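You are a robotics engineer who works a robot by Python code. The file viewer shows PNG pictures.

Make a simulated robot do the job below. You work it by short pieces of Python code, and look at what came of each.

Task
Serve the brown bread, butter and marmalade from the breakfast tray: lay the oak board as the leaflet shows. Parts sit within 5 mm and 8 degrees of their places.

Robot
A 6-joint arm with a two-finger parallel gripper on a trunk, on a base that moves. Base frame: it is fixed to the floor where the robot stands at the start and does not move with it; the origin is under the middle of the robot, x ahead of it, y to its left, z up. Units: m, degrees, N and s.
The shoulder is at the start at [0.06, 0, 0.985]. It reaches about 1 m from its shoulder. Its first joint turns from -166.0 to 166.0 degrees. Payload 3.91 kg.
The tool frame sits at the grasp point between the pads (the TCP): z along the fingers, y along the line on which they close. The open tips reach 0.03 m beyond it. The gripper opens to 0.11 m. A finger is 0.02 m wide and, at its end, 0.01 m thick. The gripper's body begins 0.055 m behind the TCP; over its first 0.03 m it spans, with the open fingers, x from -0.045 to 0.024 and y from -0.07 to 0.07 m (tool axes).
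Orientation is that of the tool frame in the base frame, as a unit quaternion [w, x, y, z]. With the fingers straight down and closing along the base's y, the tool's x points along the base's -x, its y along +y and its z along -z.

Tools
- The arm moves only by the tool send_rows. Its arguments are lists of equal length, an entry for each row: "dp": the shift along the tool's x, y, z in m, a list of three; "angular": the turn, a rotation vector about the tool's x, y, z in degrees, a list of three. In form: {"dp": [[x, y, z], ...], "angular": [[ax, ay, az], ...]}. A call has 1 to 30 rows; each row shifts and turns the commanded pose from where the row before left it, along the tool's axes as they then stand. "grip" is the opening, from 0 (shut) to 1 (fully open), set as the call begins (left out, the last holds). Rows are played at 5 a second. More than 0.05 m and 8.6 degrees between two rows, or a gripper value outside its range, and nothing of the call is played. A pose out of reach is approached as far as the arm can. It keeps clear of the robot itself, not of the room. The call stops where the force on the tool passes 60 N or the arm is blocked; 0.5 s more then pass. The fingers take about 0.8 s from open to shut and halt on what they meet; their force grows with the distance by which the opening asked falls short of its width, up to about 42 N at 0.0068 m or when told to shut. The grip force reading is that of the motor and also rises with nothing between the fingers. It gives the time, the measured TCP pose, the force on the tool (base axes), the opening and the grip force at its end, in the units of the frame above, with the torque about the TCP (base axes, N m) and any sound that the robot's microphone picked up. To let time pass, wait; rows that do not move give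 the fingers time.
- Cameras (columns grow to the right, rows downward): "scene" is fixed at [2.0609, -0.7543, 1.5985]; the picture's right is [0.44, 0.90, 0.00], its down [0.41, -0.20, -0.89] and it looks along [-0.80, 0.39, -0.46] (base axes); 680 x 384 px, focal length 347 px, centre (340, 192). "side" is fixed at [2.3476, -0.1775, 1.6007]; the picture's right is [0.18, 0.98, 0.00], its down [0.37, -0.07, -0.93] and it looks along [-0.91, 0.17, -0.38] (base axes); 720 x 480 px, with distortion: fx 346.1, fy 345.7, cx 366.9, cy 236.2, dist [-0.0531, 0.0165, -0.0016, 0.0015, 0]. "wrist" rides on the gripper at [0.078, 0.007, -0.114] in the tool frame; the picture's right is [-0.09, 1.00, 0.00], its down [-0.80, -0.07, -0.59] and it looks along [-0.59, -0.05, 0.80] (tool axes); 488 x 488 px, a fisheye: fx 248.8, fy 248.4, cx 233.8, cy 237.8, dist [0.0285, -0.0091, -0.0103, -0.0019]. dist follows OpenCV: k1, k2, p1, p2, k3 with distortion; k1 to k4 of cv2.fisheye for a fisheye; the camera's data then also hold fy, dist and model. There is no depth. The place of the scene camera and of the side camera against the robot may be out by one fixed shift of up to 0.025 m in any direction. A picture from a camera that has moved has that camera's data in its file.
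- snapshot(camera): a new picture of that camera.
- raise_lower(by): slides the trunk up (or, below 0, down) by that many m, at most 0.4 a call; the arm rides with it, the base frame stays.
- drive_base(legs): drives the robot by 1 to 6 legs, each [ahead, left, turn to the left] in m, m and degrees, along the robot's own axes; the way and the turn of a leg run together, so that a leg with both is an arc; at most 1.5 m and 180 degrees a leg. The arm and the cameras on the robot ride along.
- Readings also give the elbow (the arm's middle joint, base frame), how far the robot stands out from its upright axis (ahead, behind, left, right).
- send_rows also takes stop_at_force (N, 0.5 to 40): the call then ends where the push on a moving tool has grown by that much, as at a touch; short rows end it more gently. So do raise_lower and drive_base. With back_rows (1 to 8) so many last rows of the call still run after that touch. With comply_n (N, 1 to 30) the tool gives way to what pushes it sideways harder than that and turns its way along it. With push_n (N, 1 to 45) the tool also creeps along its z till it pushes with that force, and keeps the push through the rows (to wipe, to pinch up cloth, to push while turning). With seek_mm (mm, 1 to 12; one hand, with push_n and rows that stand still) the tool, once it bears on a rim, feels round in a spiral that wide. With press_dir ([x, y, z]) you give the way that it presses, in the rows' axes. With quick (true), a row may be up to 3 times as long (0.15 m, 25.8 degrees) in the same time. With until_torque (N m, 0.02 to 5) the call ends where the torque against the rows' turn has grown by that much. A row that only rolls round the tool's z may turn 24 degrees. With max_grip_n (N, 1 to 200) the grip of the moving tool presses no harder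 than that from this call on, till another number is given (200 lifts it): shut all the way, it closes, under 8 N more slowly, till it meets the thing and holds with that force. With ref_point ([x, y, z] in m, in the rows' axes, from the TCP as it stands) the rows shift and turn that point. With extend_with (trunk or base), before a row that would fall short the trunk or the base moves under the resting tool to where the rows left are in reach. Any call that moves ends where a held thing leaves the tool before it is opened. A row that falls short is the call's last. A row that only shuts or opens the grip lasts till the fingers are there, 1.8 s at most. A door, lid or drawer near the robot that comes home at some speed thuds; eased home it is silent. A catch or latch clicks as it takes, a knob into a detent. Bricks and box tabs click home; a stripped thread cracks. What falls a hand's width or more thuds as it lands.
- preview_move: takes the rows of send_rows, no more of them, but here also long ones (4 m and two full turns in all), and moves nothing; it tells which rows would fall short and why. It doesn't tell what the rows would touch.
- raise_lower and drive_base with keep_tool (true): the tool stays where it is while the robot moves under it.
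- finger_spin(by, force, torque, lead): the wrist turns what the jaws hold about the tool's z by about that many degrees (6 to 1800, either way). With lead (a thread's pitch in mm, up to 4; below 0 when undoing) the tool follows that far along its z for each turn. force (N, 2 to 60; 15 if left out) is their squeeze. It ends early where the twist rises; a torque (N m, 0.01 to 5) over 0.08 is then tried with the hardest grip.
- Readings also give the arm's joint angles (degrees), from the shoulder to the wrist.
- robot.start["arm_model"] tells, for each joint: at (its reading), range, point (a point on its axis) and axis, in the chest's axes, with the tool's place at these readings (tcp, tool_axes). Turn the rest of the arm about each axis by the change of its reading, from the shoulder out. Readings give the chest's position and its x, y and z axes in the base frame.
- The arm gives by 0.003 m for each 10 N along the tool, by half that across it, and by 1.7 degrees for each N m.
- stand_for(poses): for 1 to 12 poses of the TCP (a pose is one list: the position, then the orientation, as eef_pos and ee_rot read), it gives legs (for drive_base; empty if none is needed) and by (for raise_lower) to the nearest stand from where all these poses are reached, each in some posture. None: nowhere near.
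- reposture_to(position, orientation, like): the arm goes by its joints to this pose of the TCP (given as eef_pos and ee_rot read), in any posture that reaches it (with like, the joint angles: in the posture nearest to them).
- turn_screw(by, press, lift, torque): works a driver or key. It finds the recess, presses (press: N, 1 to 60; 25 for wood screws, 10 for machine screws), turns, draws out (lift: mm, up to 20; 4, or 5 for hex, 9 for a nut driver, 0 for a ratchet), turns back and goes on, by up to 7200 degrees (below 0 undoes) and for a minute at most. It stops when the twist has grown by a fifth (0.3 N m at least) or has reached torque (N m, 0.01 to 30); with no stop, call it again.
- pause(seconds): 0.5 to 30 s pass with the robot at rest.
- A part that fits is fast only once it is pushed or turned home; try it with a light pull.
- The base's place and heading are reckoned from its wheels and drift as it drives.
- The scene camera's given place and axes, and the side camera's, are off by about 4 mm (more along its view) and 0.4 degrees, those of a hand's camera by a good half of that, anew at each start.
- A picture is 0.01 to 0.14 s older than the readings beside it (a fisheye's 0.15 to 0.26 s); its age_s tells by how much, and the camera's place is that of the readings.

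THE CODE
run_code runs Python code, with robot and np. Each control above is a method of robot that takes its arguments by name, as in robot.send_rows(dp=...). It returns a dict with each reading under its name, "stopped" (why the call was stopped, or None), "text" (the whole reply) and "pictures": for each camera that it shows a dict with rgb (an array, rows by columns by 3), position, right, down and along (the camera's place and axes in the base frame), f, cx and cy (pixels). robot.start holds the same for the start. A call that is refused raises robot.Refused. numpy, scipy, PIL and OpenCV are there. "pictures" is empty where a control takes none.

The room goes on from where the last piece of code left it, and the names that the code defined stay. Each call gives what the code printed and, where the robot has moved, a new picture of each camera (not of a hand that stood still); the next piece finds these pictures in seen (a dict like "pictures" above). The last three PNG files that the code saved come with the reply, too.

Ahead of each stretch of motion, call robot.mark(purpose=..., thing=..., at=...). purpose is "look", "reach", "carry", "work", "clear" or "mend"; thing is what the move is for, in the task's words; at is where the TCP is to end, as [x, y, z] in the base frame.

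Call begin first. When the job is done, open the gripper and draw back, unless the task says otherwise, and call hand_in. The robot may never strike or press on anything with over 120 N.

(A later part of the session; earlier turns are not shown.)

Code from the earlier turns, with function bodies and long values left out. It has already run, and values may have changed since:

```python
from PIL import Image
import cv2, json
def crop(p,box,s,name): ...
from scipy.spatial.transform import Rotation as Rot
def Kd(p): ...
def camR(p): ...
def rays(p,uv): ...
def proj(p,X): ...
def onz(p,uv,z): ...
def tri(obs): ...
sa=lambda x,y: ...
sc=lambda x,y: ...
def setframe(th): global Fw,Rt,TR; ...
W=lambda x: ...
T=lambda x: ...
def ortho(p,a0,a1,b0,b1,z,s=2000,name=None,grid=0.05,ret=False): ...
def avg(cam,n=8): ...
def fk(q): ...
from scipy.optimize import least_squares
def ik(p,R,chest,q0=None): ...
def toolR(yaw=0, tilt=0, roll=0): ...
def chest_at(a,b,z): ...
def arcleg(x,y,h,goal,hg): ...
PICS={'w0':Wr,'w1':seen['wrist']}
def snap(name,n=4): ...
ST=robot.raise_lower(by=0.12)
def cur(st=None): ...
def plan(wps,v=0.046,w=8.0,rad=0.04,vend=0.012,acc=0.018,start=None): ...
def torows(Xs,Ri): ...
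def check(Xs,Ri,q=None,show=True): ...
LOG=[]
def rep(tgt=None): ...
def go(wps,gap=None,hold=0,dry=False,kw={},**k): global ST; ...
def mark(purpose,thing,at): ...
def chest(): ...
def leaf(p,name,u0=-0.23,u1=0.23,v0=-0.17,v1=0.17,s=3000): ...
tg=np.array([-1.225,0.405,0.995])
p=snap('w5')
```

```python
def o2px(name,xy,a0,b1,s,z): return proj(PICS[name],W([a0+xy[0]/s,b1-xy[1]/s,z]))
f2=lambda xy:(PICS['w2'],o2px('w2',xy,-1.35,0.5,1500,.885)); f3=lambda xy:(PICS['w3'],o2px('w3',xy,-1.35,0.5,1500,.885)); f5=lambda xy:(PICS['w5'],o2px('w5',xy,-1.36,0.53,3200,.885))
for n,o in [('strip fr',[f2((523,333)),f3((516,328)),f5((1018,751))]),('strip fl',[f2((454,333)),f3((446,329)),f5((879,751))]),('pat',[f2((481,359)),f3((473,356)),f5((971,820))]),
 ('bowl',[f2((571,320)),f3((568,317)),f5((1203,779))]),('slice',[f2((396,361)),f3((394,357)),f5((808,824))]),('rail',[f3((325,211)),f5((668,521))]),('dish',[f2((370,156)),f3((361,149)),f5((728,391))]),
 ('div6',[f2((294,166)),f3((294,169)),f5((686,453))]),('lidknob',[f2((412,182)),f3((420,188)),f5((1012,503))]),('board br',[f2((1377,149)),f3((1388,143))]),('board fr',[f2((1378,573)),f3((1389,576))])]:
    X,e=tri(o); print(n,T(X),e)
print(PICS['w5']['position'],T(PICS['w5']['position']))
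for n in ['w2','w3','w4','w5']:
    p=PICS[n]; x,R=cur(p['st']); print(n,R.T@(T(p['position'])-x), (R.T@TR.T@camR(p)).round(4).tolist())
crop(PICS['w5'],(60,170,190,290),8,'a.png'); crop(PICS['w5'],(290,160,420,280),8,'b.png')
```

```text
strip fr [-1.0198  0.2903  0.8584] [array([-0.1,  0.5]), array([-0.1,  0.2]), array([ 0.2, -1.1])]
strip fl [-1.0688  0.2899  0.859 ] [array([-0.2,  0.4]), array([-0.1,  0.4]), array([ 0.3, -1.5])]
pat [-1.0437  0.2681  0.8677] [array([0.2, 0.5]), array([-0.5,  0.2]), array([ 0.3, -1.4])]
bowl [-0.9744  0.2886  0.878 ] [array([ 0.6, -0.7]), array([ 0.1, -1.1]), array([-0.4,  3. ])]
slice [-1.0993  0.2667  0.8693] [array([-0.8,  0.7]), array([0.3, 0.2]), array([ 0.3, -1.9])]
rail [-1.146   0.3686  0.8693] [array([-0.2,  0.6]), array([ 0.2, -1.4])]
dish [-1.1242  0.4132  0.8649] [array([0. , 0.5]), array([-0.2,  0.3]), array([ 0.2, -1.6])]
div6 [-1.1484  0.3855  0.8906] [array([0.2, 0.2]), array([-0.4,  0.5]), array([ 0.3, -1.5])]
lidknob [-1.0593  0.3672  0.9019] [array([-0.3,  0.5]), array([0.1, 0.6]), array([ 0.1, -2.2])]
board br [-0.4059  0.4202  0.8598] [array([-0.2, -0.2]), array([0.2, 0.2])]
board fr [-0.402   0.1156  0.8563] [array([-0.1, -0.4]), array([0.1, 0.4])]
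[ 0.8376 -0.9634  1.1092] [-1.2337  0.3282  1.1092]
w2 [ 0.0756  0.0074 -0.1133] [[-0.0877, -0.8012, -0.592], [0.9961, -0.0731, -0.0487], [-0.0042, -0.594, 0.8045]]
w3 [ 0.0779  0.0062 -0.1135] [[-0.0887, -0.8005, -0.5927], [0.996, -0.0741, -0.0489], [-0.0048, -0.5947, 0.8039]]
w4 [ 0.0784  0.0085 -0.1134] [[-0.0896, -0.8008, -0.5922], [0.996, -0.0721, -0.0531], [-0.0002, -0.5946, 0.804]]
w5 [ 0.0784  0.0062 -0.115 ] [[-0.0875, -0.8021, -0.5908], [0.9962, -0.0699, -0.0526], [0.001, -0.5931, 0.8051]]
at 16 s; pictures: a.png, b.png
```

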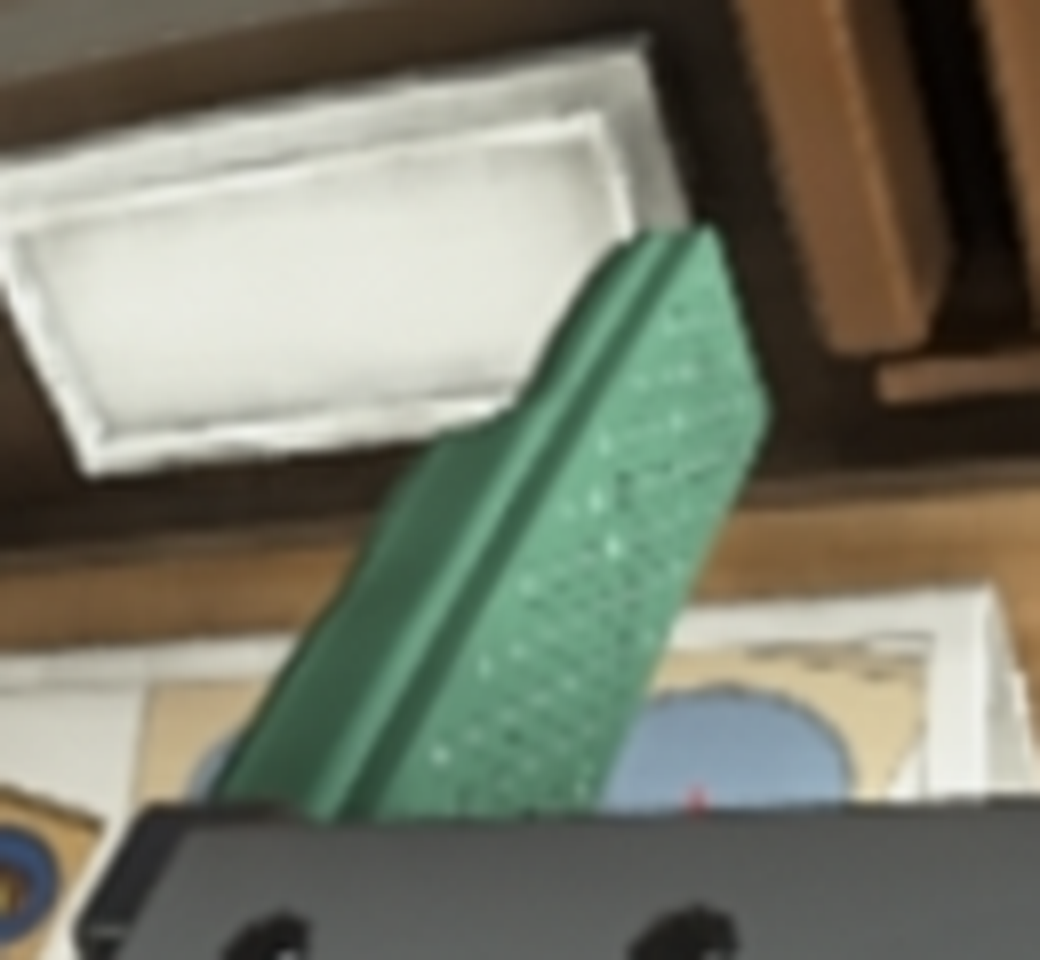

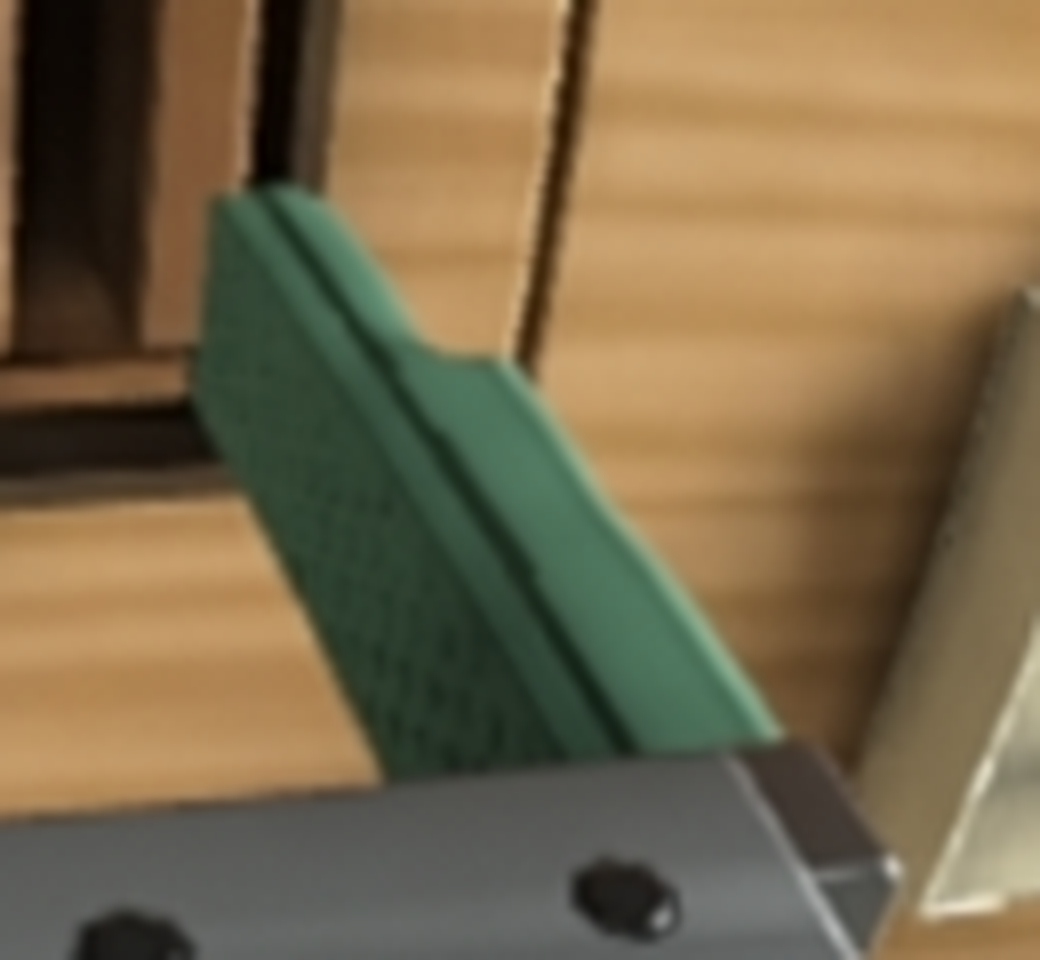

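```python
def mount(p):
    x,R=cur(p['st']); return R.T@(T(p['position'])-x), R.T@TR.T@camR(p)
ms=[mount(PICS[n]) for n in ['w2','w3','w4','w5']]
MT=np.mean([m[0] for m in ms],0); MR=Rot.from_matrix([m[1] for m in ms]).mean().as_matrix(); print(MT,MR)
def camfrom(pos,R,rgb=None):
    p=dict(PICS['w5']); p['position']=pos; p['right'],p['down'],p['along']=R.T
    if rgb is not None: p['rgb']=rgb
    return p
pt=camfrom(MT,MR)
print(proj(pt,[[0.01,-0.055,0.03],[-0.01,-0.055,0.03],[0.01,0.055,0.03],[-0.01,0.055,0.03]]))
obs=np.array([(148.0,197.75),(155.75,221),(316.25,184),(313.5,208.5)])
v=rays(pt,obs)
for vv,y in zip(v,[-.055,-.055,.055,.055]): print('on y',MT+vv*(y-MT[1])/vv[1],'on z',MT+vv*(0.03-MT[2])/vv[2])
# finger outline on its +x face
for uv in [(250,185),(300,188),(325,203),(420,345),(440,355),(505,360),(620,520),(780,738)]:
    vv=rays(pt,(290+uv[0]/8-.5,160+uv[1]/8-.5))[0]; print(uv,MT+vv*(0.0095-MT[0])/vv[0])
for n in ['w2','w3','w4','w5']:
    p=PICS[n]; x,R=cur(p['st']); Rc=TR.T@camR(p)@MR.T; xc=T(p['position'])-Rc@MT; a,b,_=fk(np.array(p['st']['joint angles']))
    print(n,x,xc,T(chest()[0]+chest()[1]@a),Rot.from_matrix(Rc@R.T).as_rotvec(degrees=True).round(2),Rot.from_matrix(TR.T@chest()[1]@b@R.T).as_rotvec(degrees=True).round(2))
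print([robot.snapshot(camera='wrist')['pictures']['wrist']['position'] for i in range(3)])
```

```text
[ 0.0776  0.0071 -0.1138] [[-0.0884 -0.8011 -0.5919]
 [ 0.9961 -0.0723 -0.0508]
 [-0.0021 -0.5941  0.8044]]
[[149.6331 197.6768]
 [156.9171 222.5664]
 [316.303  184.163 ]
 [313.9781 210.5937]]
on y [ 0.0113 -0.055   0.0273] on z [ 0.0101 -0.0562  0.03  ]
on y [-0.0079 -0.055   0.0288] on z [-0.0086 -0.0555  0.03  ]
on y [0.0101 0.055  0.0301] on z [0.0101 0.055  0.03  ]
on y [-0.0092  0.055   0.0315] on z [-0.0083  0.0545  0.03  ]
(250, 185) [0.0095 0.0591 0.0332]
(300, 188) [0.0095 0.0632 0.0323]
(325, 203) [0.0095 0.0644 0.0292]
(420, 345) [0.0095 0.0634 0.005 ]
(440, 355) [0.0095 0.0644 0.0035]
(505, 360) [0.0095 0.0691 0.0023]
(620, 520) [ 0.0095  0.0687 -0.0182]
(780, 738) [ 0.0095  0.0691 -0.04  ]
w2 [-0.7628  0.2119  1.103 ] [-0.7635  0.2138  1.1025] [-0.7661  0.2146  1.2223] [0.   0.12 0.04] [-0.09  0.02 -0.02]
w3 [-0.7629  0.2137  1.2225] [-0.7623  0.2135  1.2223] [-0.7663  0.2137  1.2219] [ 0.06  0.15 -0.02] [-0.09  0.02 -0.02]
w4 [-0.8573  0.5258  1.0748] [-0.8584  0.5255  1.074 ] [-0.8601  0.5263  1.0751] [ 0.02 -0.03 -0.13] [ 0.06 -0.11 -0.05]
w5 [-1.2273  0.4076  0.9949] [-1.2262  0.4066  0.996 ] [-1.2272  0.4071  0.995 ] [-0.09 -0.17  0.05] [ 0.02 -0.05  0.07]
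[array([ 0.8376, -0.9634,  1.1092]), array([ 0.8376, -0.9634,  1.1092]), array([ 0.8376, -0.9634,  1.1092])]
at 16 s; pictures: none, as the robot has not moved
```

```python
from scipy.ndimage import map_coordinates, gaussian_filter1d
def toolpose(p):
    x,R=cur(p['st']); Rc=TR.T@camR(p)@MR.T; xc=T(p['position'])-Rc@MT
    return (x+xc)/2,Rot.from_matrix([R,Rc]).mean().as_matrix()
MC=np.zeros(6)   # mount correction
CORR={}
def camof(name,c=None,mc=None,tool=False):
    p=PICS[name]
    if 'tp' not in p: p['tp']=toolpose(p)
    x,R=p['tp']; c=CORR.get(name,np.zeros(6)) if c is None else c; mc=MC if mc is None else mc
    x=x+c[:3]; R=Rot.from_rotvec(c[3:]).as_matrix()@R
    if tool: return x,R
    return camfrom(W(x+R@(MT+mc[:3])),TR@R@Rot.from_rotvec(mc[3:]).as_matrix()@MR,p['rgb'])
def gmask(gap):
    m=np.zeros((488,488),np.uint8); cv2.circle(m,(234,238),268,1,-1)
    cv2.fillPoly(m,[np.int32([(70,267),(230,264),(398,249),(412,300),(440,360),(440,488),(30,488),(35,360),(55,305)])],0)
    for sg in (-1,1):
        for z0,z1,t in [(0.0,0.032,0.011),(-0.06,0.005,0.015)]:
            X=[[x,sg*(gap/2+y),z] for x in(-.011,.011) for y in(-.001,t) for z in(z0,z1)]
            cv2.fillConvexPoly(m,cv2.convexHull(np.int32(proj(pt,X).round())),0)
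    m=cv2.erode(m,np.ones((5,5))); m[:3]=0; m[:,:3]=0; m[:,-3:]=0
    return m
def seg(A,B,n=None,trim=0.08):
    A=np.array(A,float);B=np.array(B,float); n=n or 10
    t=np.linspace(trim,1-trim,n)[:,None]; return np.c_[A+(B-A)*t,np.tile(B-A,(n,1))]
def rect(a,b,w,h,z,sides='lrfb',n=10,trim=0.1):
    c={'l':((-1,-1),(-1,1)),'r':((1,-1),(1,1)),'f':((-1,-1),(1,-1)),'b':((-1,1),(1,1))}
    return np.vstack([seg([a+c[s][0][0]*w/2,b+c[s][0][1]*h/2,z],[a+c[s][1][0]*w/2,b+c[s][1][1]*h/2,z],n,trim) for s in sides])
def circ(a,b,r,z,n=32,t0=0,t1=360):
    t=np.radians(np.linspace(t0,t1,n,endpoint=False)); return np.c_[a+r*np.cos(t),b+r*np.sin(t),np.full(n,z),-np.sin(t),np.cos(t),np.zeros(n)]
def place(E,a,b,yaw,z=0):
    c,s=np.cos(yaw),np.sin(yaw); R=np.array([[c,-s,0],[s,c,0],[0,0,1]]); return np.c_[E[:,:3]@R.T+[a,b,z],E[:,3:]@R.T]
def findedges(cam,E,rng,mask,thr=4):
    uv=proj(cam,W(E[:,:3])); t=proj(cam,W(E[:,:3]+1e-4*E[:,3:]/np.linalg.norm(E[:,3:],axis=1)[:,None]))-uv
    t/=np.linalg.norm(t,axis=1)[:,None]+1e-12; n=np.c_[-t[:,1],t[:,0]]
    ii=np.clip(uv.round().astype(int),0,487); ok=(mask[ii[:,1],ii[:,0]]>0)&(np.abs(uv-244).max(1)<243)
    s=np.arange(-rng-1.5,rng+1.51,0.25); prof=0
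    for k in (-1.5,-0.75,0,0.75,1.5):
        P=uv[:,None,:]+n[:,None,:]*s[None,:,None]+t[:,None,:]*k
        prof=prof+cv2.remap(cam['rgb'].astype(np.float32),P[...,0].astype(np.float32),P[...,1].astype(np.float32),cv2.INTER_CUBIC)/5
    g=np.linalg.norm(gaussian_filter1d(prof,2,axis=1,order=1),axis=2)*4
    pk=(g>=np.roll(g,1,1))&(g>=np.roll(g,-1,1))&(np.abs(s)<=rng)[None]
    sc_=g*pk*np.exp(-0.5*(s/(rng*0.8))**2); j=np.clip(sc_.argmax(1),1,len(s)-2); i=np.arange(len(E))
    den=g[i,j-1]-2*g[i,j]+g[i,j+1]; off=s[j]+0.25*np.clip(0.5*(g[i,j-1]-g[i,j+1])/np.minimum(den,-1e-6),-1,1)
    ok&=(sc_.max(1)>0)&(g[i,j]>thr)
    return uv+n*off[:,None],n,ok
TIPS=np.array([[0.01,-0.055,0.03],[-0.01,-0.055,0.03],[0.01,0.055,0.03],[-0.01,0.055,0.03]])
def fit(model,par,free,names,poses=False,mnt=False,rngs=(3,2,1.5),prior={},sp=0.0006,sr=0.1,verbose=True,extra=None):
    """model(par,name)->edges; par dict; free list of keys"""
    global MC
    par=dict(par); nf=len(free); pn=list(names) if poses is True else list(poses or [])
    x=np.r_[[par[k] for k in free],np.concatenate([CORR.get(n,np.zeros(6)) for n in pn]) if pn else [],MC if mnt else []]; x0=x.copy()
    def un(x):
        d=dict(par); d.update(zip(free,x[:nf])); cs={n:x[nf+6*i:nf+6*i+6] for i,n in enumerate(pn)}; mc=x[-6:] if mnt else MC
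        return d,cs,mc
    masks={n:PICS[n].get('mask',1)*gmask(PICS[n]['st']['finger_gap']) for n in names}
    for rng in rngs:
        d,cs,mc=un(x); M={n:findedges(camof(n,cs.get(n),mc),model(d,n),rng,masks[n]) for n in names}
        def res(x,split=False):
            d,cs,mc=un(x); out=[]
            for n in names:
                uv,nn,ok=M[n]; e=((proj(camof(n,cs.get(n),mc),W(model(d,n)[ok,:3]))-uv[ok])*nn[ok]).sum(1)
                out.append(e if split else np.sign(e)*np.sqrt(np.log1p((e/0.4)**2))*0.4/0.6)
            if split: return out
            for n in pn: out.append(cs[n]/np.r_[[sp]*3,[np.radians(sr)]*3])
            out.append([(x[i]-x0[i])/prior.get(k,0.02) for i,k in enumerate(free)])
            if mnt:
                out.append(mc/np.r_[[0.002]*3,[np.radians(.25)]*3])
                out.append((proj(camfrom(MT+mc[:3],Rot.from_rotvec(mc[3:]).as_matrix()@MR),TIPS)-TIPOBS).ravel()/0.7)
            if extra: out.append(extra(d))
            return np.concatenate(out)
        r_=least_squares(res,x,x_scale=0.001,diff_step=None,max_nfev=15); x=r_.x
    d,cs,mc=un(x); CORR.update(cs); MC=mc
    if verbose:
        sd=np.sqrt(np.diag(np.linalg.inv(r_.jac.T@r_.jac)))
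        print(' '.join('%s=%.4f(%.1f)'%(k,d[k],sd[i]*1000) for i,k in enumerate(free)))
        print([(n,len(e),round(float(np.median(np.abs(e))),2)) for n,e in zip(names,res(x,True)) if len(e)])
        for n in pn: print('  ',n,(cs[n][:3]*1000).round(1),np.degrees(cs[n][3:]).round(2))
        if mnt: print('mount',(mc[:3]*1000).round(1),np.degrees(mc[3:]).round(2))
    return d
TIPOBS=np.array([(148.0,197.5),(156.0,221.8),(316.25,184),(313.5,209.3)])
def show(name,E,fn,box=None,s=None,gain=1.0):
    cam=camof(name); uv=proj(cam,W(E[:,:3]))
    if box is None:
        g=uv[np.abs(uv-244).max(1)<250]; box=np.clip(np.r_[g.min(0)-15,g.max(0)+15],0,488).astype(int)
    s=s or min(10,1300/(box[2]-box[0]),1000/(box[3]-box[1]))
    im=Image.fromarray(cam['rgb']).crop(tuple(box)); w,h=int(im.width*s),int(im.height*s); sx,sy=w/im.width,h/im.height
    im=np.array(im.resize((w,h),Image.BICUBIC)); im=(255*(im/255.)**(1/gain)).astype(np.uint8)
    for u,v in uv: cv2.circle(im,(int(round((u-box[0]+.5)*sx)),int(round((v-box[1]+.5)*sy))),2,(0,255,255),-1)
    Image.fromarray(im).save(fn)
ortho(camof('w2'),-0.84,-0.38,0.09,0.45,0.86,2800,'a.png',grid=0.02)
ortho(camof('w3'),-1.36,-0.82,0.08,0.52,0.868,2400,'b.png',grid=0.02)
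ortho(camof('w5'),-1.36,-0.88,0.22,0.53,0.868,2800,'c.png',grid=0.02);
```

```text
at 16 s; pictures: a.png, b.png, c.png
```

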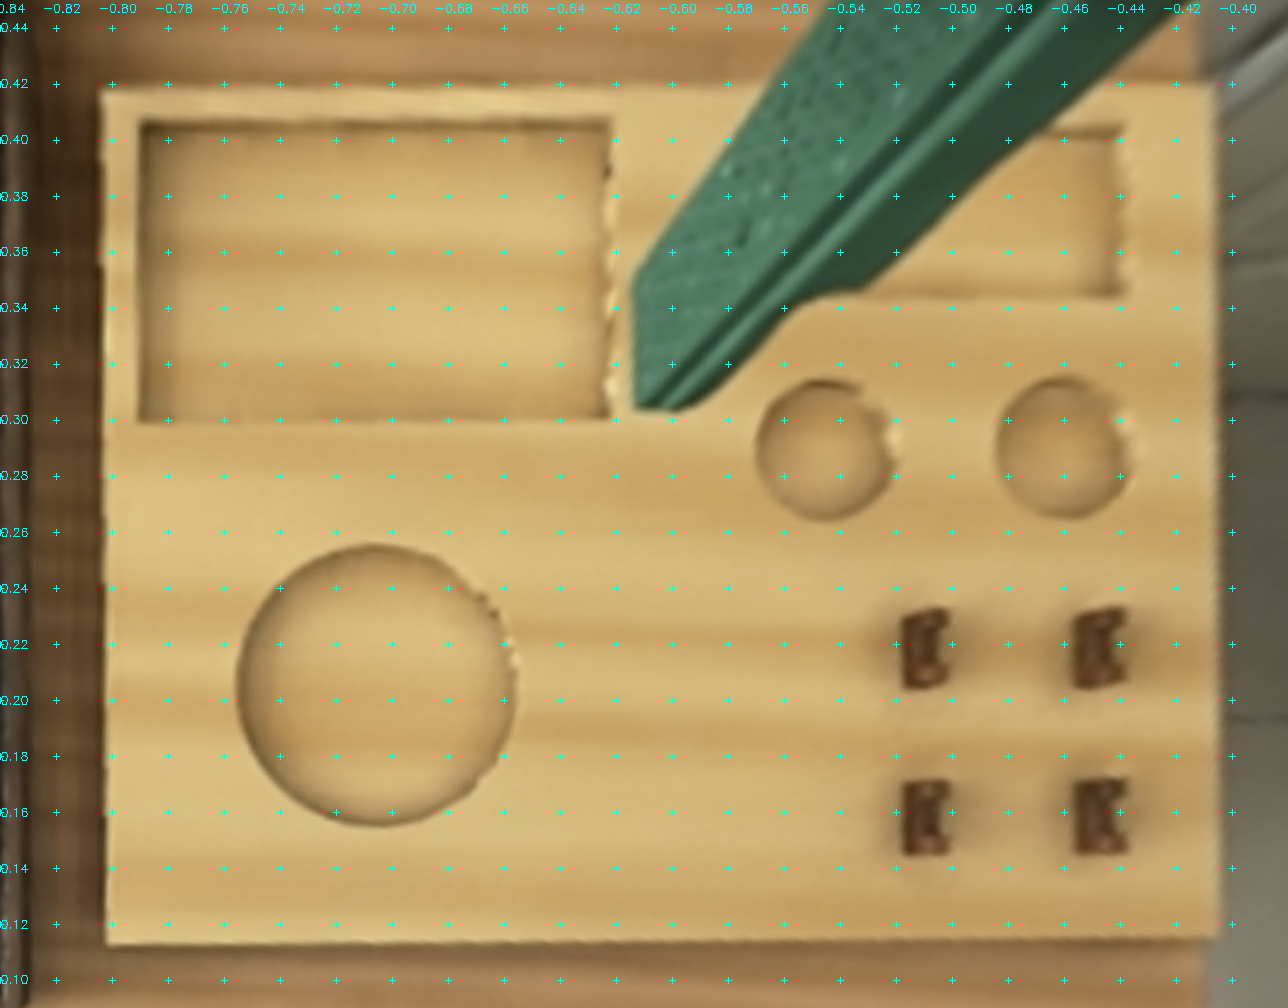

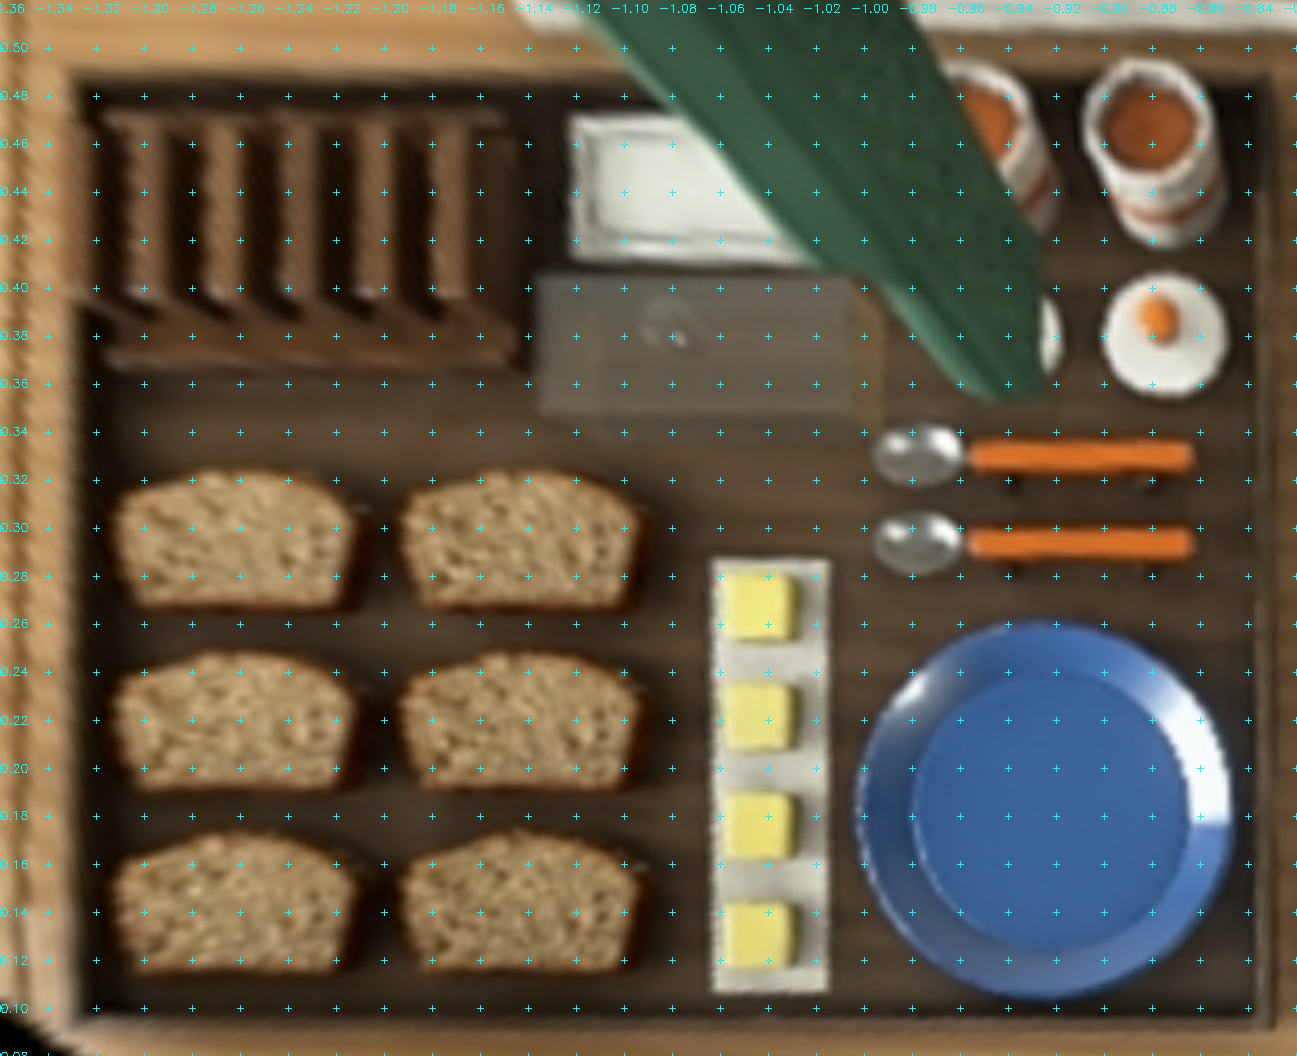

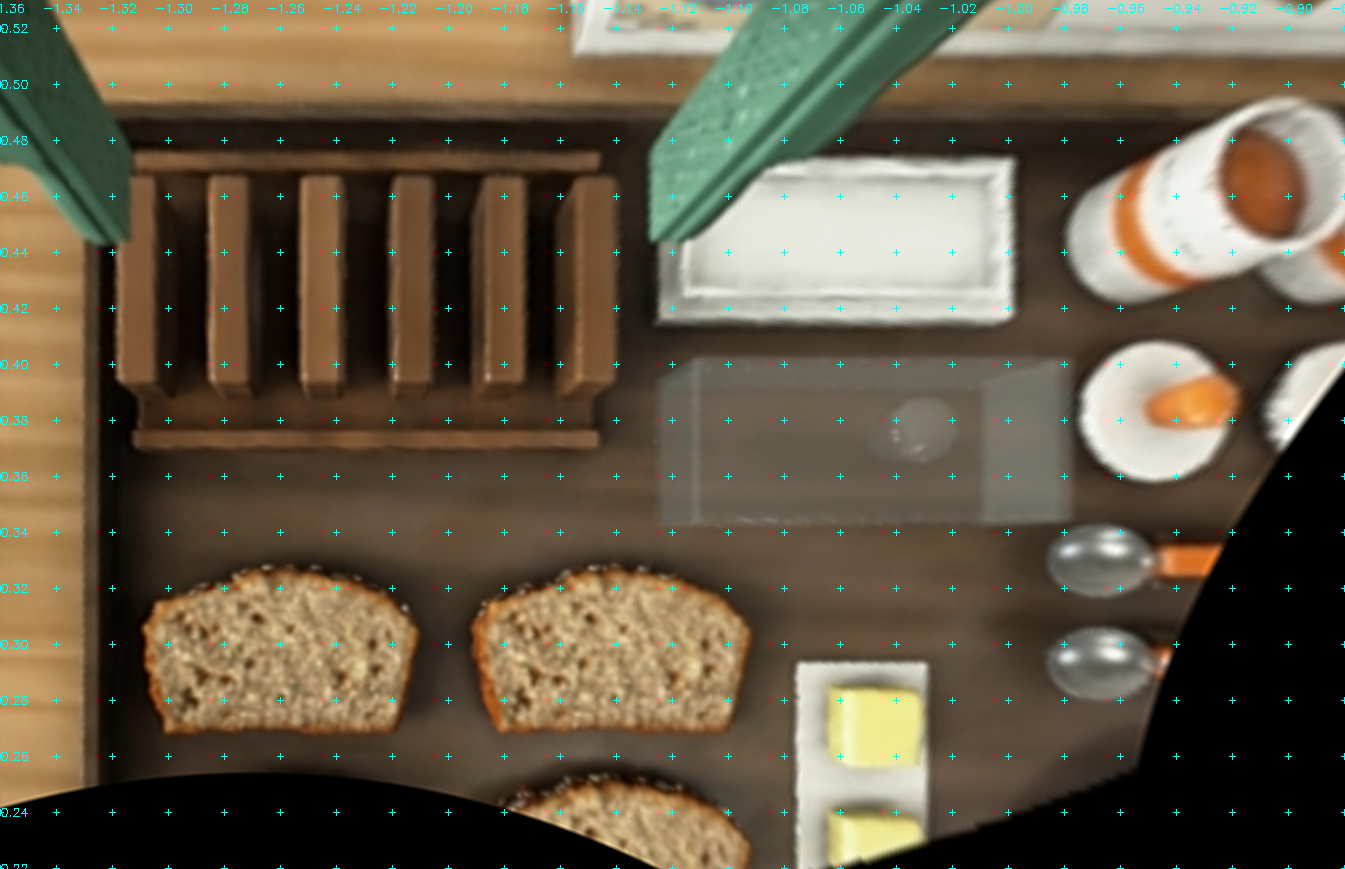

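```python
G=dict(Ba=-0.6035,Bb=0.2665,By=0.006,Bz=0.860,Bw=0.398,Bh=0.305,
 r1a=-0.102,r1b=0.087,r1w=0.169,r1h=0.107, r2a=0.102,r2b=0.107,r2w=0.128,r2h=0.061,
 c1a=-0.102,c1b=-0.0605,c1r=0.0505,c2a=0.0585,c2b=0.0225,c2r=0.0255,c3a=0.144,
 Ty=0.0,Sa=-1.0445,Sb=0.198,Sw=0.049,Sh=0.184,Sz=0.8585,
 Ka=-1.2295,Kb=0.4215,Ky=0.,Kz=0.869,Kw=0.166,Kh=0.105,Kt=0.006,Dz=0.8906,Dp=0.0302,Dt=0.0145,Dh=0.067,
 Ha=-1.060,Hb=0.443,Hy=0.,Hz=0.865,Hw=0.127,Hh=0.059,
 Pa=-0.9245,Pb=0.1825,Pz=0.875,Pr=0.077,
 L1a=-0.946,L1b=0.381,L2a=-0.875,L2b=0.381,Lz=0.866,Lr=0.0255,
 Ua=-1.044,Ub=0.1995,Up=0.0455,Uw=0.028,Uz=0.868)
def boardE(d,parts='o12cde'):
    E=[]
    if 'o' in parts: E.append(rect(0,0,d['Bw'],d['Bh'],0,n=24,trim=0.03))
    if '1' in parts: E.append(rect(d['r1a'],d['r1b'],d['r1w'],d['r1h'],0,n=14))
    if '2' in parts: E.append(rect(d['r2a'],d['r2b'],d['r2w'],d['r2h'],0))
    if 'c' in parts: E.append(circ(d['c1a'],d['c1b'],d['c1r'],0,48))
    if 'd' in parts: E.append(circ(d['c2a'],d['c2b'],d['c2r'],0,24))
    if 'e' in parts: E.append(circ(d['c3a'],d['c2b'],d['c2r'],0,24))
    return place(np.vstack(E),d['Ba'],d['Bb'],d['By'],d['Bz'])
def rackL(d,rails=True):
    E=[]
    for i in range(6): E.append(rect((i-2.5)*d['Dp'],0,d['Dt'],d['Dh'],d['Dz']-d['Kz'],'lr',n=6,trim=.15)); E.append(rect((i-2.5)*d['Dp'],0,d['Dt'],d['Dh'],d['Dz']-d['Kz'],'fb',n=2,trim=.4))
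    if rails:
        for s in(-1,1): E.append(rect(0,s*(d['Kh']-d['Kt'])/2,d['Kw'],d['Kt'],0,'fb',n=14,trim=.04)); E.append(rect(0,s*(d['Kh']-d['Kt'])/2,d['Kw'],d['Kt'],0,'lr',n=2,trim=.45))
    return np.vstack(E)
def scene(d,n):
    E=[place(rect(0,0,d['Sw'],d['Sh'],0,n=14),d['Sa'],d['Sb'],d['Ty'],d['Sz'])]
    E.append(place(rect(0,0,d['Hw'],d['Hh'],0),d['Ha'],d['Hb'],d['Hy'],d['Hz']))
    E.append(place(rackL(d,n=='w5'),d['Ka'],d['Kb'],d['Ky'],d['Kz']))
    E.append(circ(d['L1a'],d['L1b'],d['Lr'],d['Lz'],20))
    for i in range(4): E.append(place(rect(0,(i-1.5)*d['Up'],d['Uw'],d['Uw'],0,'rfb' if n=='w5' else 'lfb',n=3,trim=.3),d['Ua'],d['Ub'],d['Ty'],d['Uz']))
    if n!='w5': E+= [boardE(d),circ(d['Pa'],d['Pb'],d['Pr'],d['Pz'],60),circ(d['L2a'],d['L2b'],d['Lr'],d['Lz'],20)]
    return np.vstack(E)
G=fit(scene,G,list(G),['w2','w3','w5'],poses=True,mnt=True,rngs=(3,2,1.5,1.5))
for n,fn in zip(['w2','w3','w5'],'abc'): show(n,scene(G,n),fn+'.png')
```

```text
Ba=-0.6070(1.3) Bb=0.2651(1.3) By=-0.0002(1.9) Bz=0.8653(3.0) Bw=0.3911(2.8) Bh=0.3005(2.1) r1a=-0.1004(0.8) r1b=0.0862(0.7) r1w=0.1662(1.3) r1h=0.1070(0.9) r2a=0.1002(9.0) r2b=0.1049(1.1) r2w=0.1271(17.9) r2h=0.0610(1.6) c1a=-0.1002(0.7) c1b=-0.0600(0.5) c1r=0.0495(0.4) c2a=0.0583(0.5) c2b=0.0218(0.3) c2r=0.0250(0.2) c3a=0.1423(1.1) Ty=-0.0046(4.1) Sa=-1.0463(0.7) Sb=0.2004(0.7) Sw=0.0489(0.4) Sh=0.1838(0.4) Sz=0.8573(1.0) Ka=-1.2307(0.7) Kb=0.4221(0.9) Ky=-0.0040(2.5) Kz=0.8709(1.3) Kw=0.1639(1.0) Kh=0.1037(0.5) Kt=0.0058(0.2) Dz=0.8879(1.1) Dp=0.0301(0.1) Dt=0.0130(0.2) Dh=0.0673(0.4) Ha=-1.0605(0.8) Hb=0.4458(0.9) Hy=-0.0104(7.2) Hz=0.8643(1.1) Hw=0.1274(0.8) Hh=0.0588(0.6) Pa=-0.9250(1.2) Pb=0.1837(0.8) Pz=0.8744(2.8) Pr=0.0767(0.6) L1a=-0.9468(4.1) L1b=0.3830(1.2) L2a=-0.8755(1.1) L2b=0.3830(2.3) Lz=0.8651(3.5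) Lr=0.0252(0.3) Ua=-1.0472(0.8) Ub=0.2012(0.7) Up=0.0457(0.2) Uw=0.0261(0.4) Uz=0.8695(1.1)
[('w2', 527, 0.11), ('w3', 540, 0.12), ('w5', 232, 0.17)]
   w2 [0.3 0.4 0.5] [ 0.02 -0.   -0.11]
   w3 [-0.2 -0.1 -0.3] [-0.02  0.   -0.04]
   w5 [-0.2 -0.3 -0.3] [-0.01  0.02  0.07]
mount [-0.7  0.7  0.6] [-0.08 -0.04  0.27]
at 16 s; pictures: a.png, b.png, c.png
```

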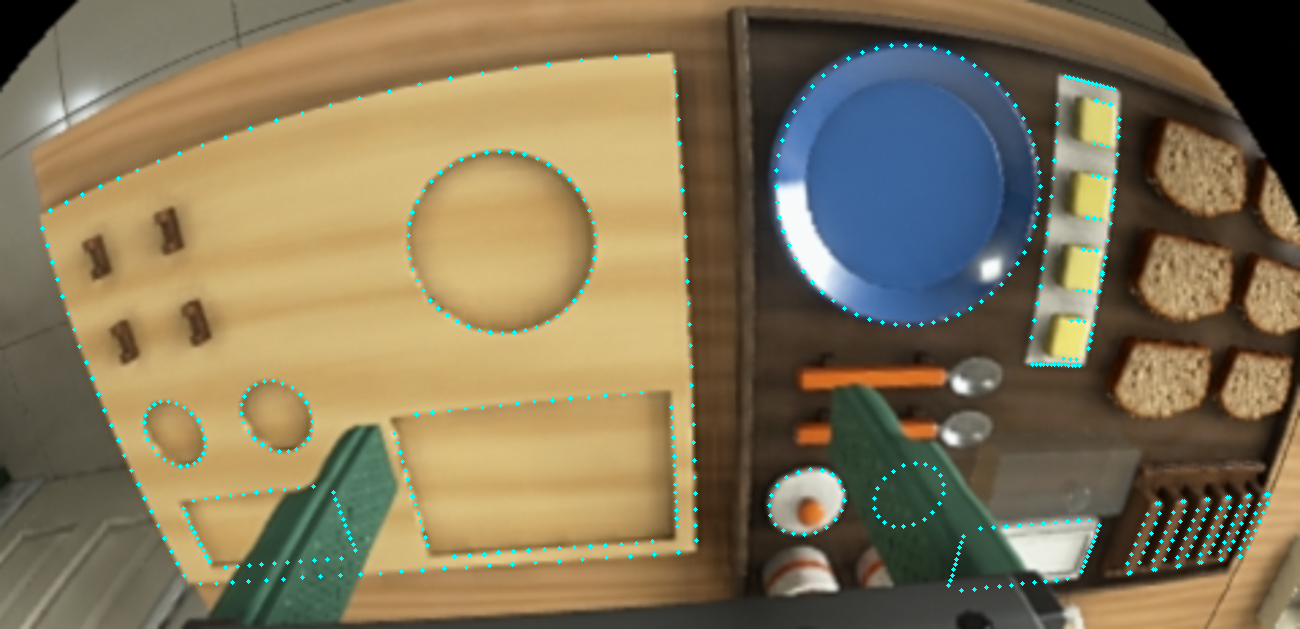

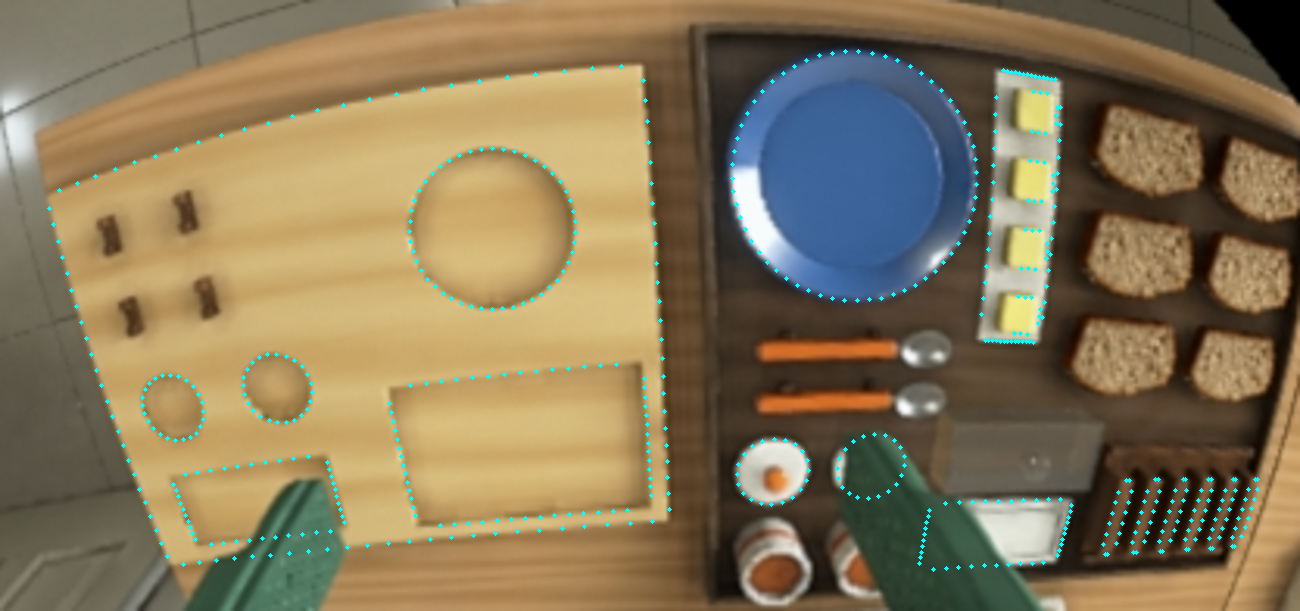

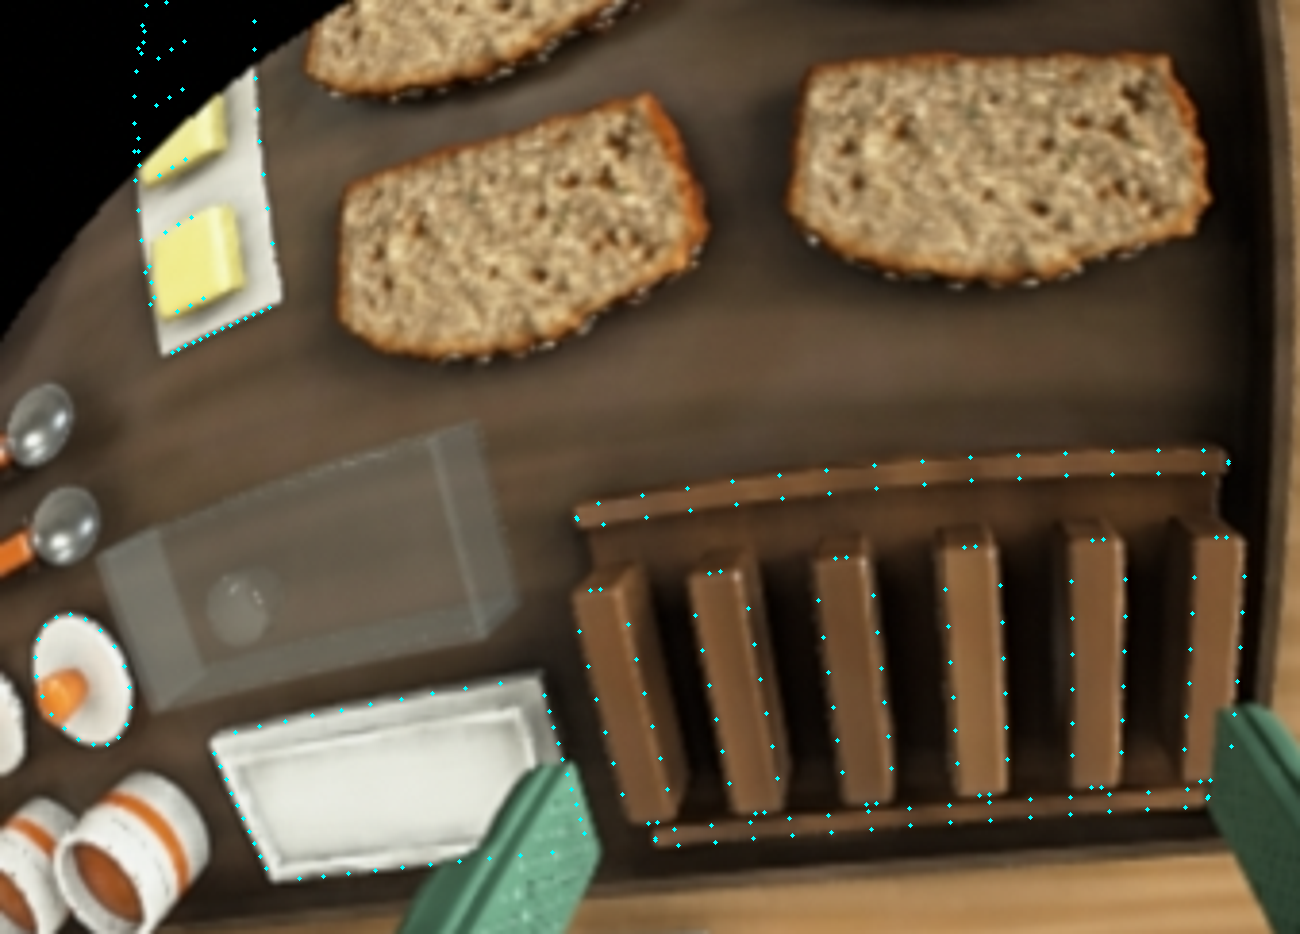

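```python
EST=camof('w5',tool=True)
def meas():
    x,R=cur(); p=ST['pictures'].get('wrist') if ST.get('pictures') else None
    if p is None: p=robot.snapshot(camera='wrist')['pictures']['wrist']
    Rc=TR.T@camR(p)@MR.T; xc=T(p['position'])-Rc@MT
    return (x+xc)/2,Rot.from_matrix([R,Rc]).mean().as_matrix()
def blend(A,B,k): return A[0]+(B[0]-A[0])*k, Rot.from_rotvec(Rot.from_matrix(B[1]@A[1].T).as_rotvec()*k).as_matrix()@A[1]
def rep(tgt=None):
    p,R=meas(); s='t %.1f meas %s'%(ST['t'],p)
    if tgt is not None: s+=' err mm %s deg %s'%(((p-tgt[0])*1000).round(1),Rot.from_matrix(R@tgt[1].T).as_rotvec(degrees=True).round(2))
    print(s,'F',T(ST['ft_force']).round(1),'M',T(ST['ft_torque']).round(2),'gap',ST['finger_gap'],'gf',ST['grip_force'],'stopped',ST['stopped'],'chest z',ST['chest position'][2])
    known=('t:','eef_pos','ee_rot','ft_','finger_gap','grip_force','joint','elbow','trunk','robot x','stands','chest')
    for l in ST['text'].split('\n'):
        if not l.startswith(known): print('   >',l)
def go(wps,gap=None,hold=0,dry=False,kw={},k=None,**kk):
    global ST,EST
    Xs,Ri=plan(wps,start=EST,**kk); Q,e=check(Xs,Ri,show=dry)
    if dry: return Xs,Ri,Q
    assert e<3,('unreachable',e)
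    dp,an=torows(Xs,Ri); dp+=[[0,0,0]]*hold; an+=[[0,0,0]]*hold
    for i in range(0,len(dp),30):
        a=dict(kw)
        if gap is not None: a['grip']=float(np.clip(gap/0.11,0,1))
        ST=robot.send_rows(dp=dp[i:i+30],angular=an[i:i+30],**a); LOG.append(ST['text'])
        if ST['stopped']: break
    tg=(Xs[-1],Ri[-1]); rep(tg); m=meas()
    if k is None: k=0.6 if np.linalg.norm(Xs[-1]-Xs[0])>0.12 else 0.3
    EST=m if (ST['stopped'] or np.linalg.norm(m[0]-tg[0])>0.003) else blend(tg,m,k)
    return ST
def grip(gap,n=None,rows=1):
    global ST
    a={} if n is None else {'max_grip_n':n}
    ST=robot.send_rows(dp=[[0,0,0]]*rows,angular=[[0,0,0]]*rows,grip=float(gap/0.11),**a); rep(EST)
def snap(name,n=4):
    p=avg('wrist',n); PICS[name]=p; p['st']=dict((k,ST[k]) for k in ['eef_pos','ee_rot','finger_gap','joint angles']); p['tp']=(EST[0].copy(),EST[1].copy()); CORR.pop(name,None); return p
Rk=toolR(np.degrees(G['Ky']))
go([([G['Ka'],G['Kb'],0.932],Rk)],gap=0.050,hold=1)
snap('w6')
def rackM(d,n): return place(rackL(d),d['Ka'],d['Kb'],d['Ky'],d['Kz'])
g=fit(rackM,G,['Ka','Kb','Ky'],['w6'])
show('w6',rackM(g,0),'a.png')
```

```text
t 16.8 meas [-1.2311  0.4232  0.9311] err mm [-0.5  1.1 -0.9] deg [-0.32 -0.16 -0.13] F [-0.3  0.2 -1. ] M [-0.02 -0.02  0.03] gap 0.0503 gf 0.1 stopped None chest z 1.1039
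Ka=-1.2306(0.1) Kb=0.4211(0.1) Ky=-0.0026(2.0)
[('w6', 87, 0.47)]
at 17 s; pictures: scene, wrist, side, a.png
```

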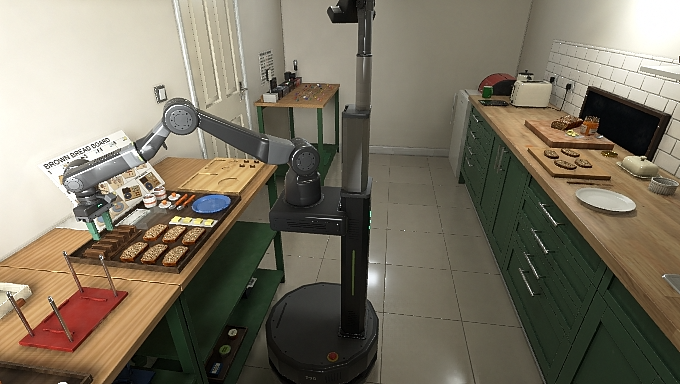

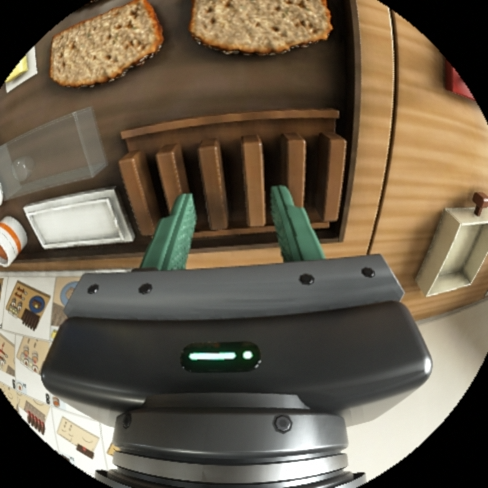

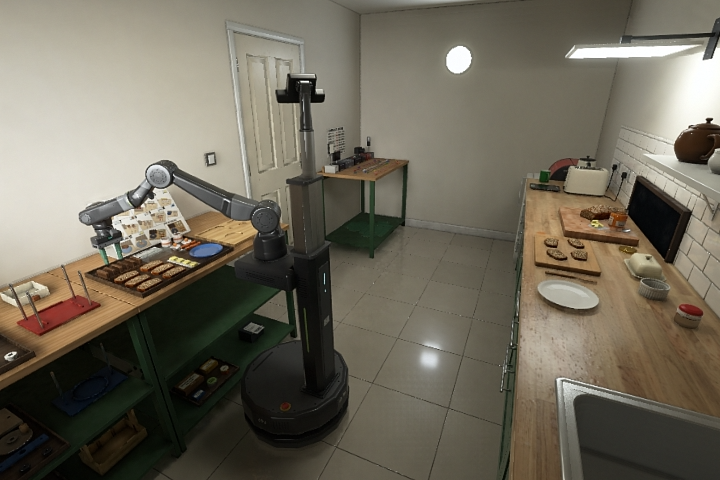

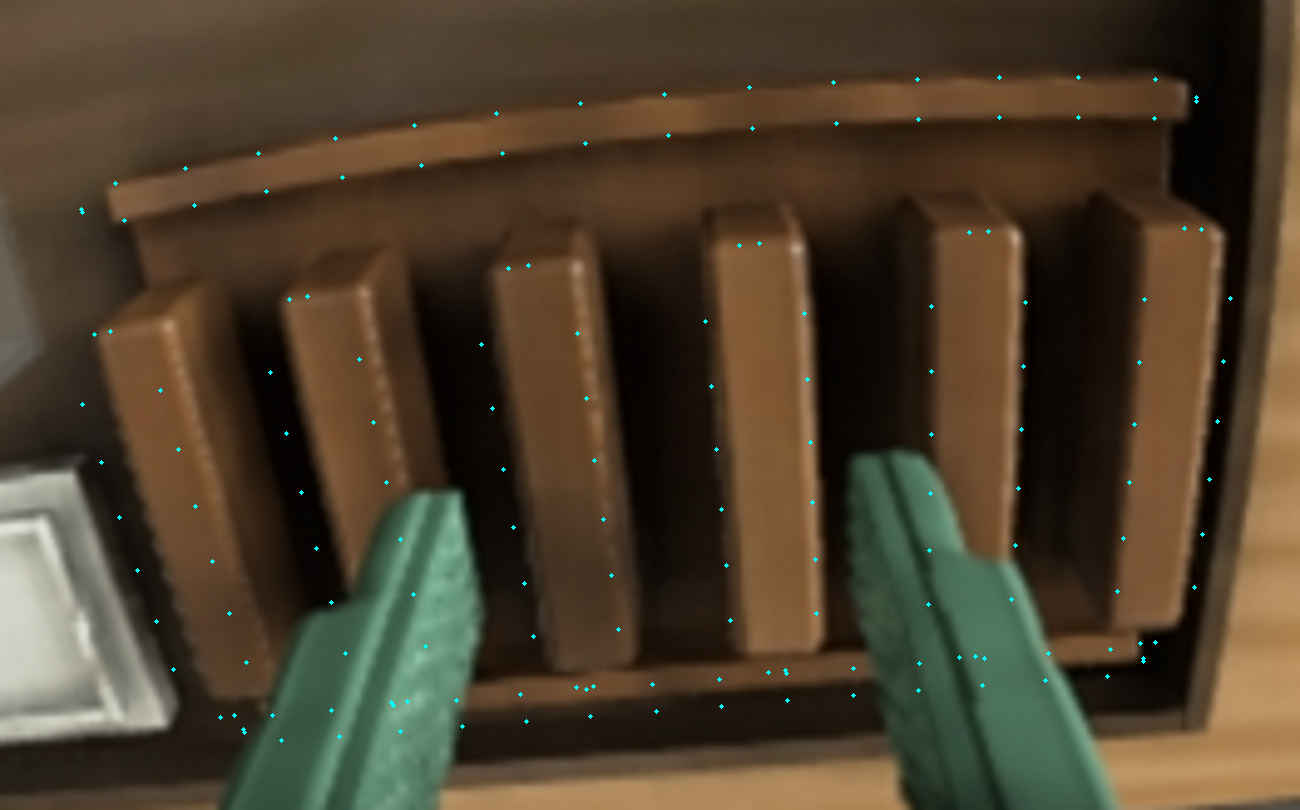

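```python
old=PICS['w6']['rgb'].astype(float)
for i in range(3):
    r=robot.snapshot(camera='wrist'); q=r['pictures']['wrist']; print(r.get('t'),q['age_s'],np.abs(q['rgb']-old).mean(),np.abs(q['rgb'].astype(float)-seen['wrist']['rgb']).mean(),T(q['position']))
print(r['text']); print(EST, T(camof('w6')['position']),T(camof('w5')['position']))
snap('w6')
g=fit(rackM,G,['Ka','Kb','Ky','Kz','Dz'],['w6'],rngs=(5,4,3,2))
show('w6',rackM(g,0),'a.png')
```

```text
None 0.242 9.771442208635671 4.4477081093791995 [-1.2395  0.346   1.0452]
None 0.242 7.821567343008152 2.53057813759742 [-1.2395  0.346   1.0452]
None 0.242 7.704367945444773 2.4190559773358418 [-1.2395  0.346   1.0452]
taken
(array([-1.2308,  0.4224,  0.9317]), array([[-0.0047, -1.    ,  0.0009],
       [-1.    ,  0.0047, -0.0017],
       [ 0.0017, -0.0009, -1.    ]])) [-1.239   0.3458  1.0451] [-1.2348  0.329   1.1078]
Ka=-1.2321(0.1) Kb=0.4223(0.1) Ky=-0.0019(1.5) Kz=0.8643(0.3) Dz=0.8814(0.2)
[('w6', 127, 0.23)]
at 17 s; pictures: a.png
```

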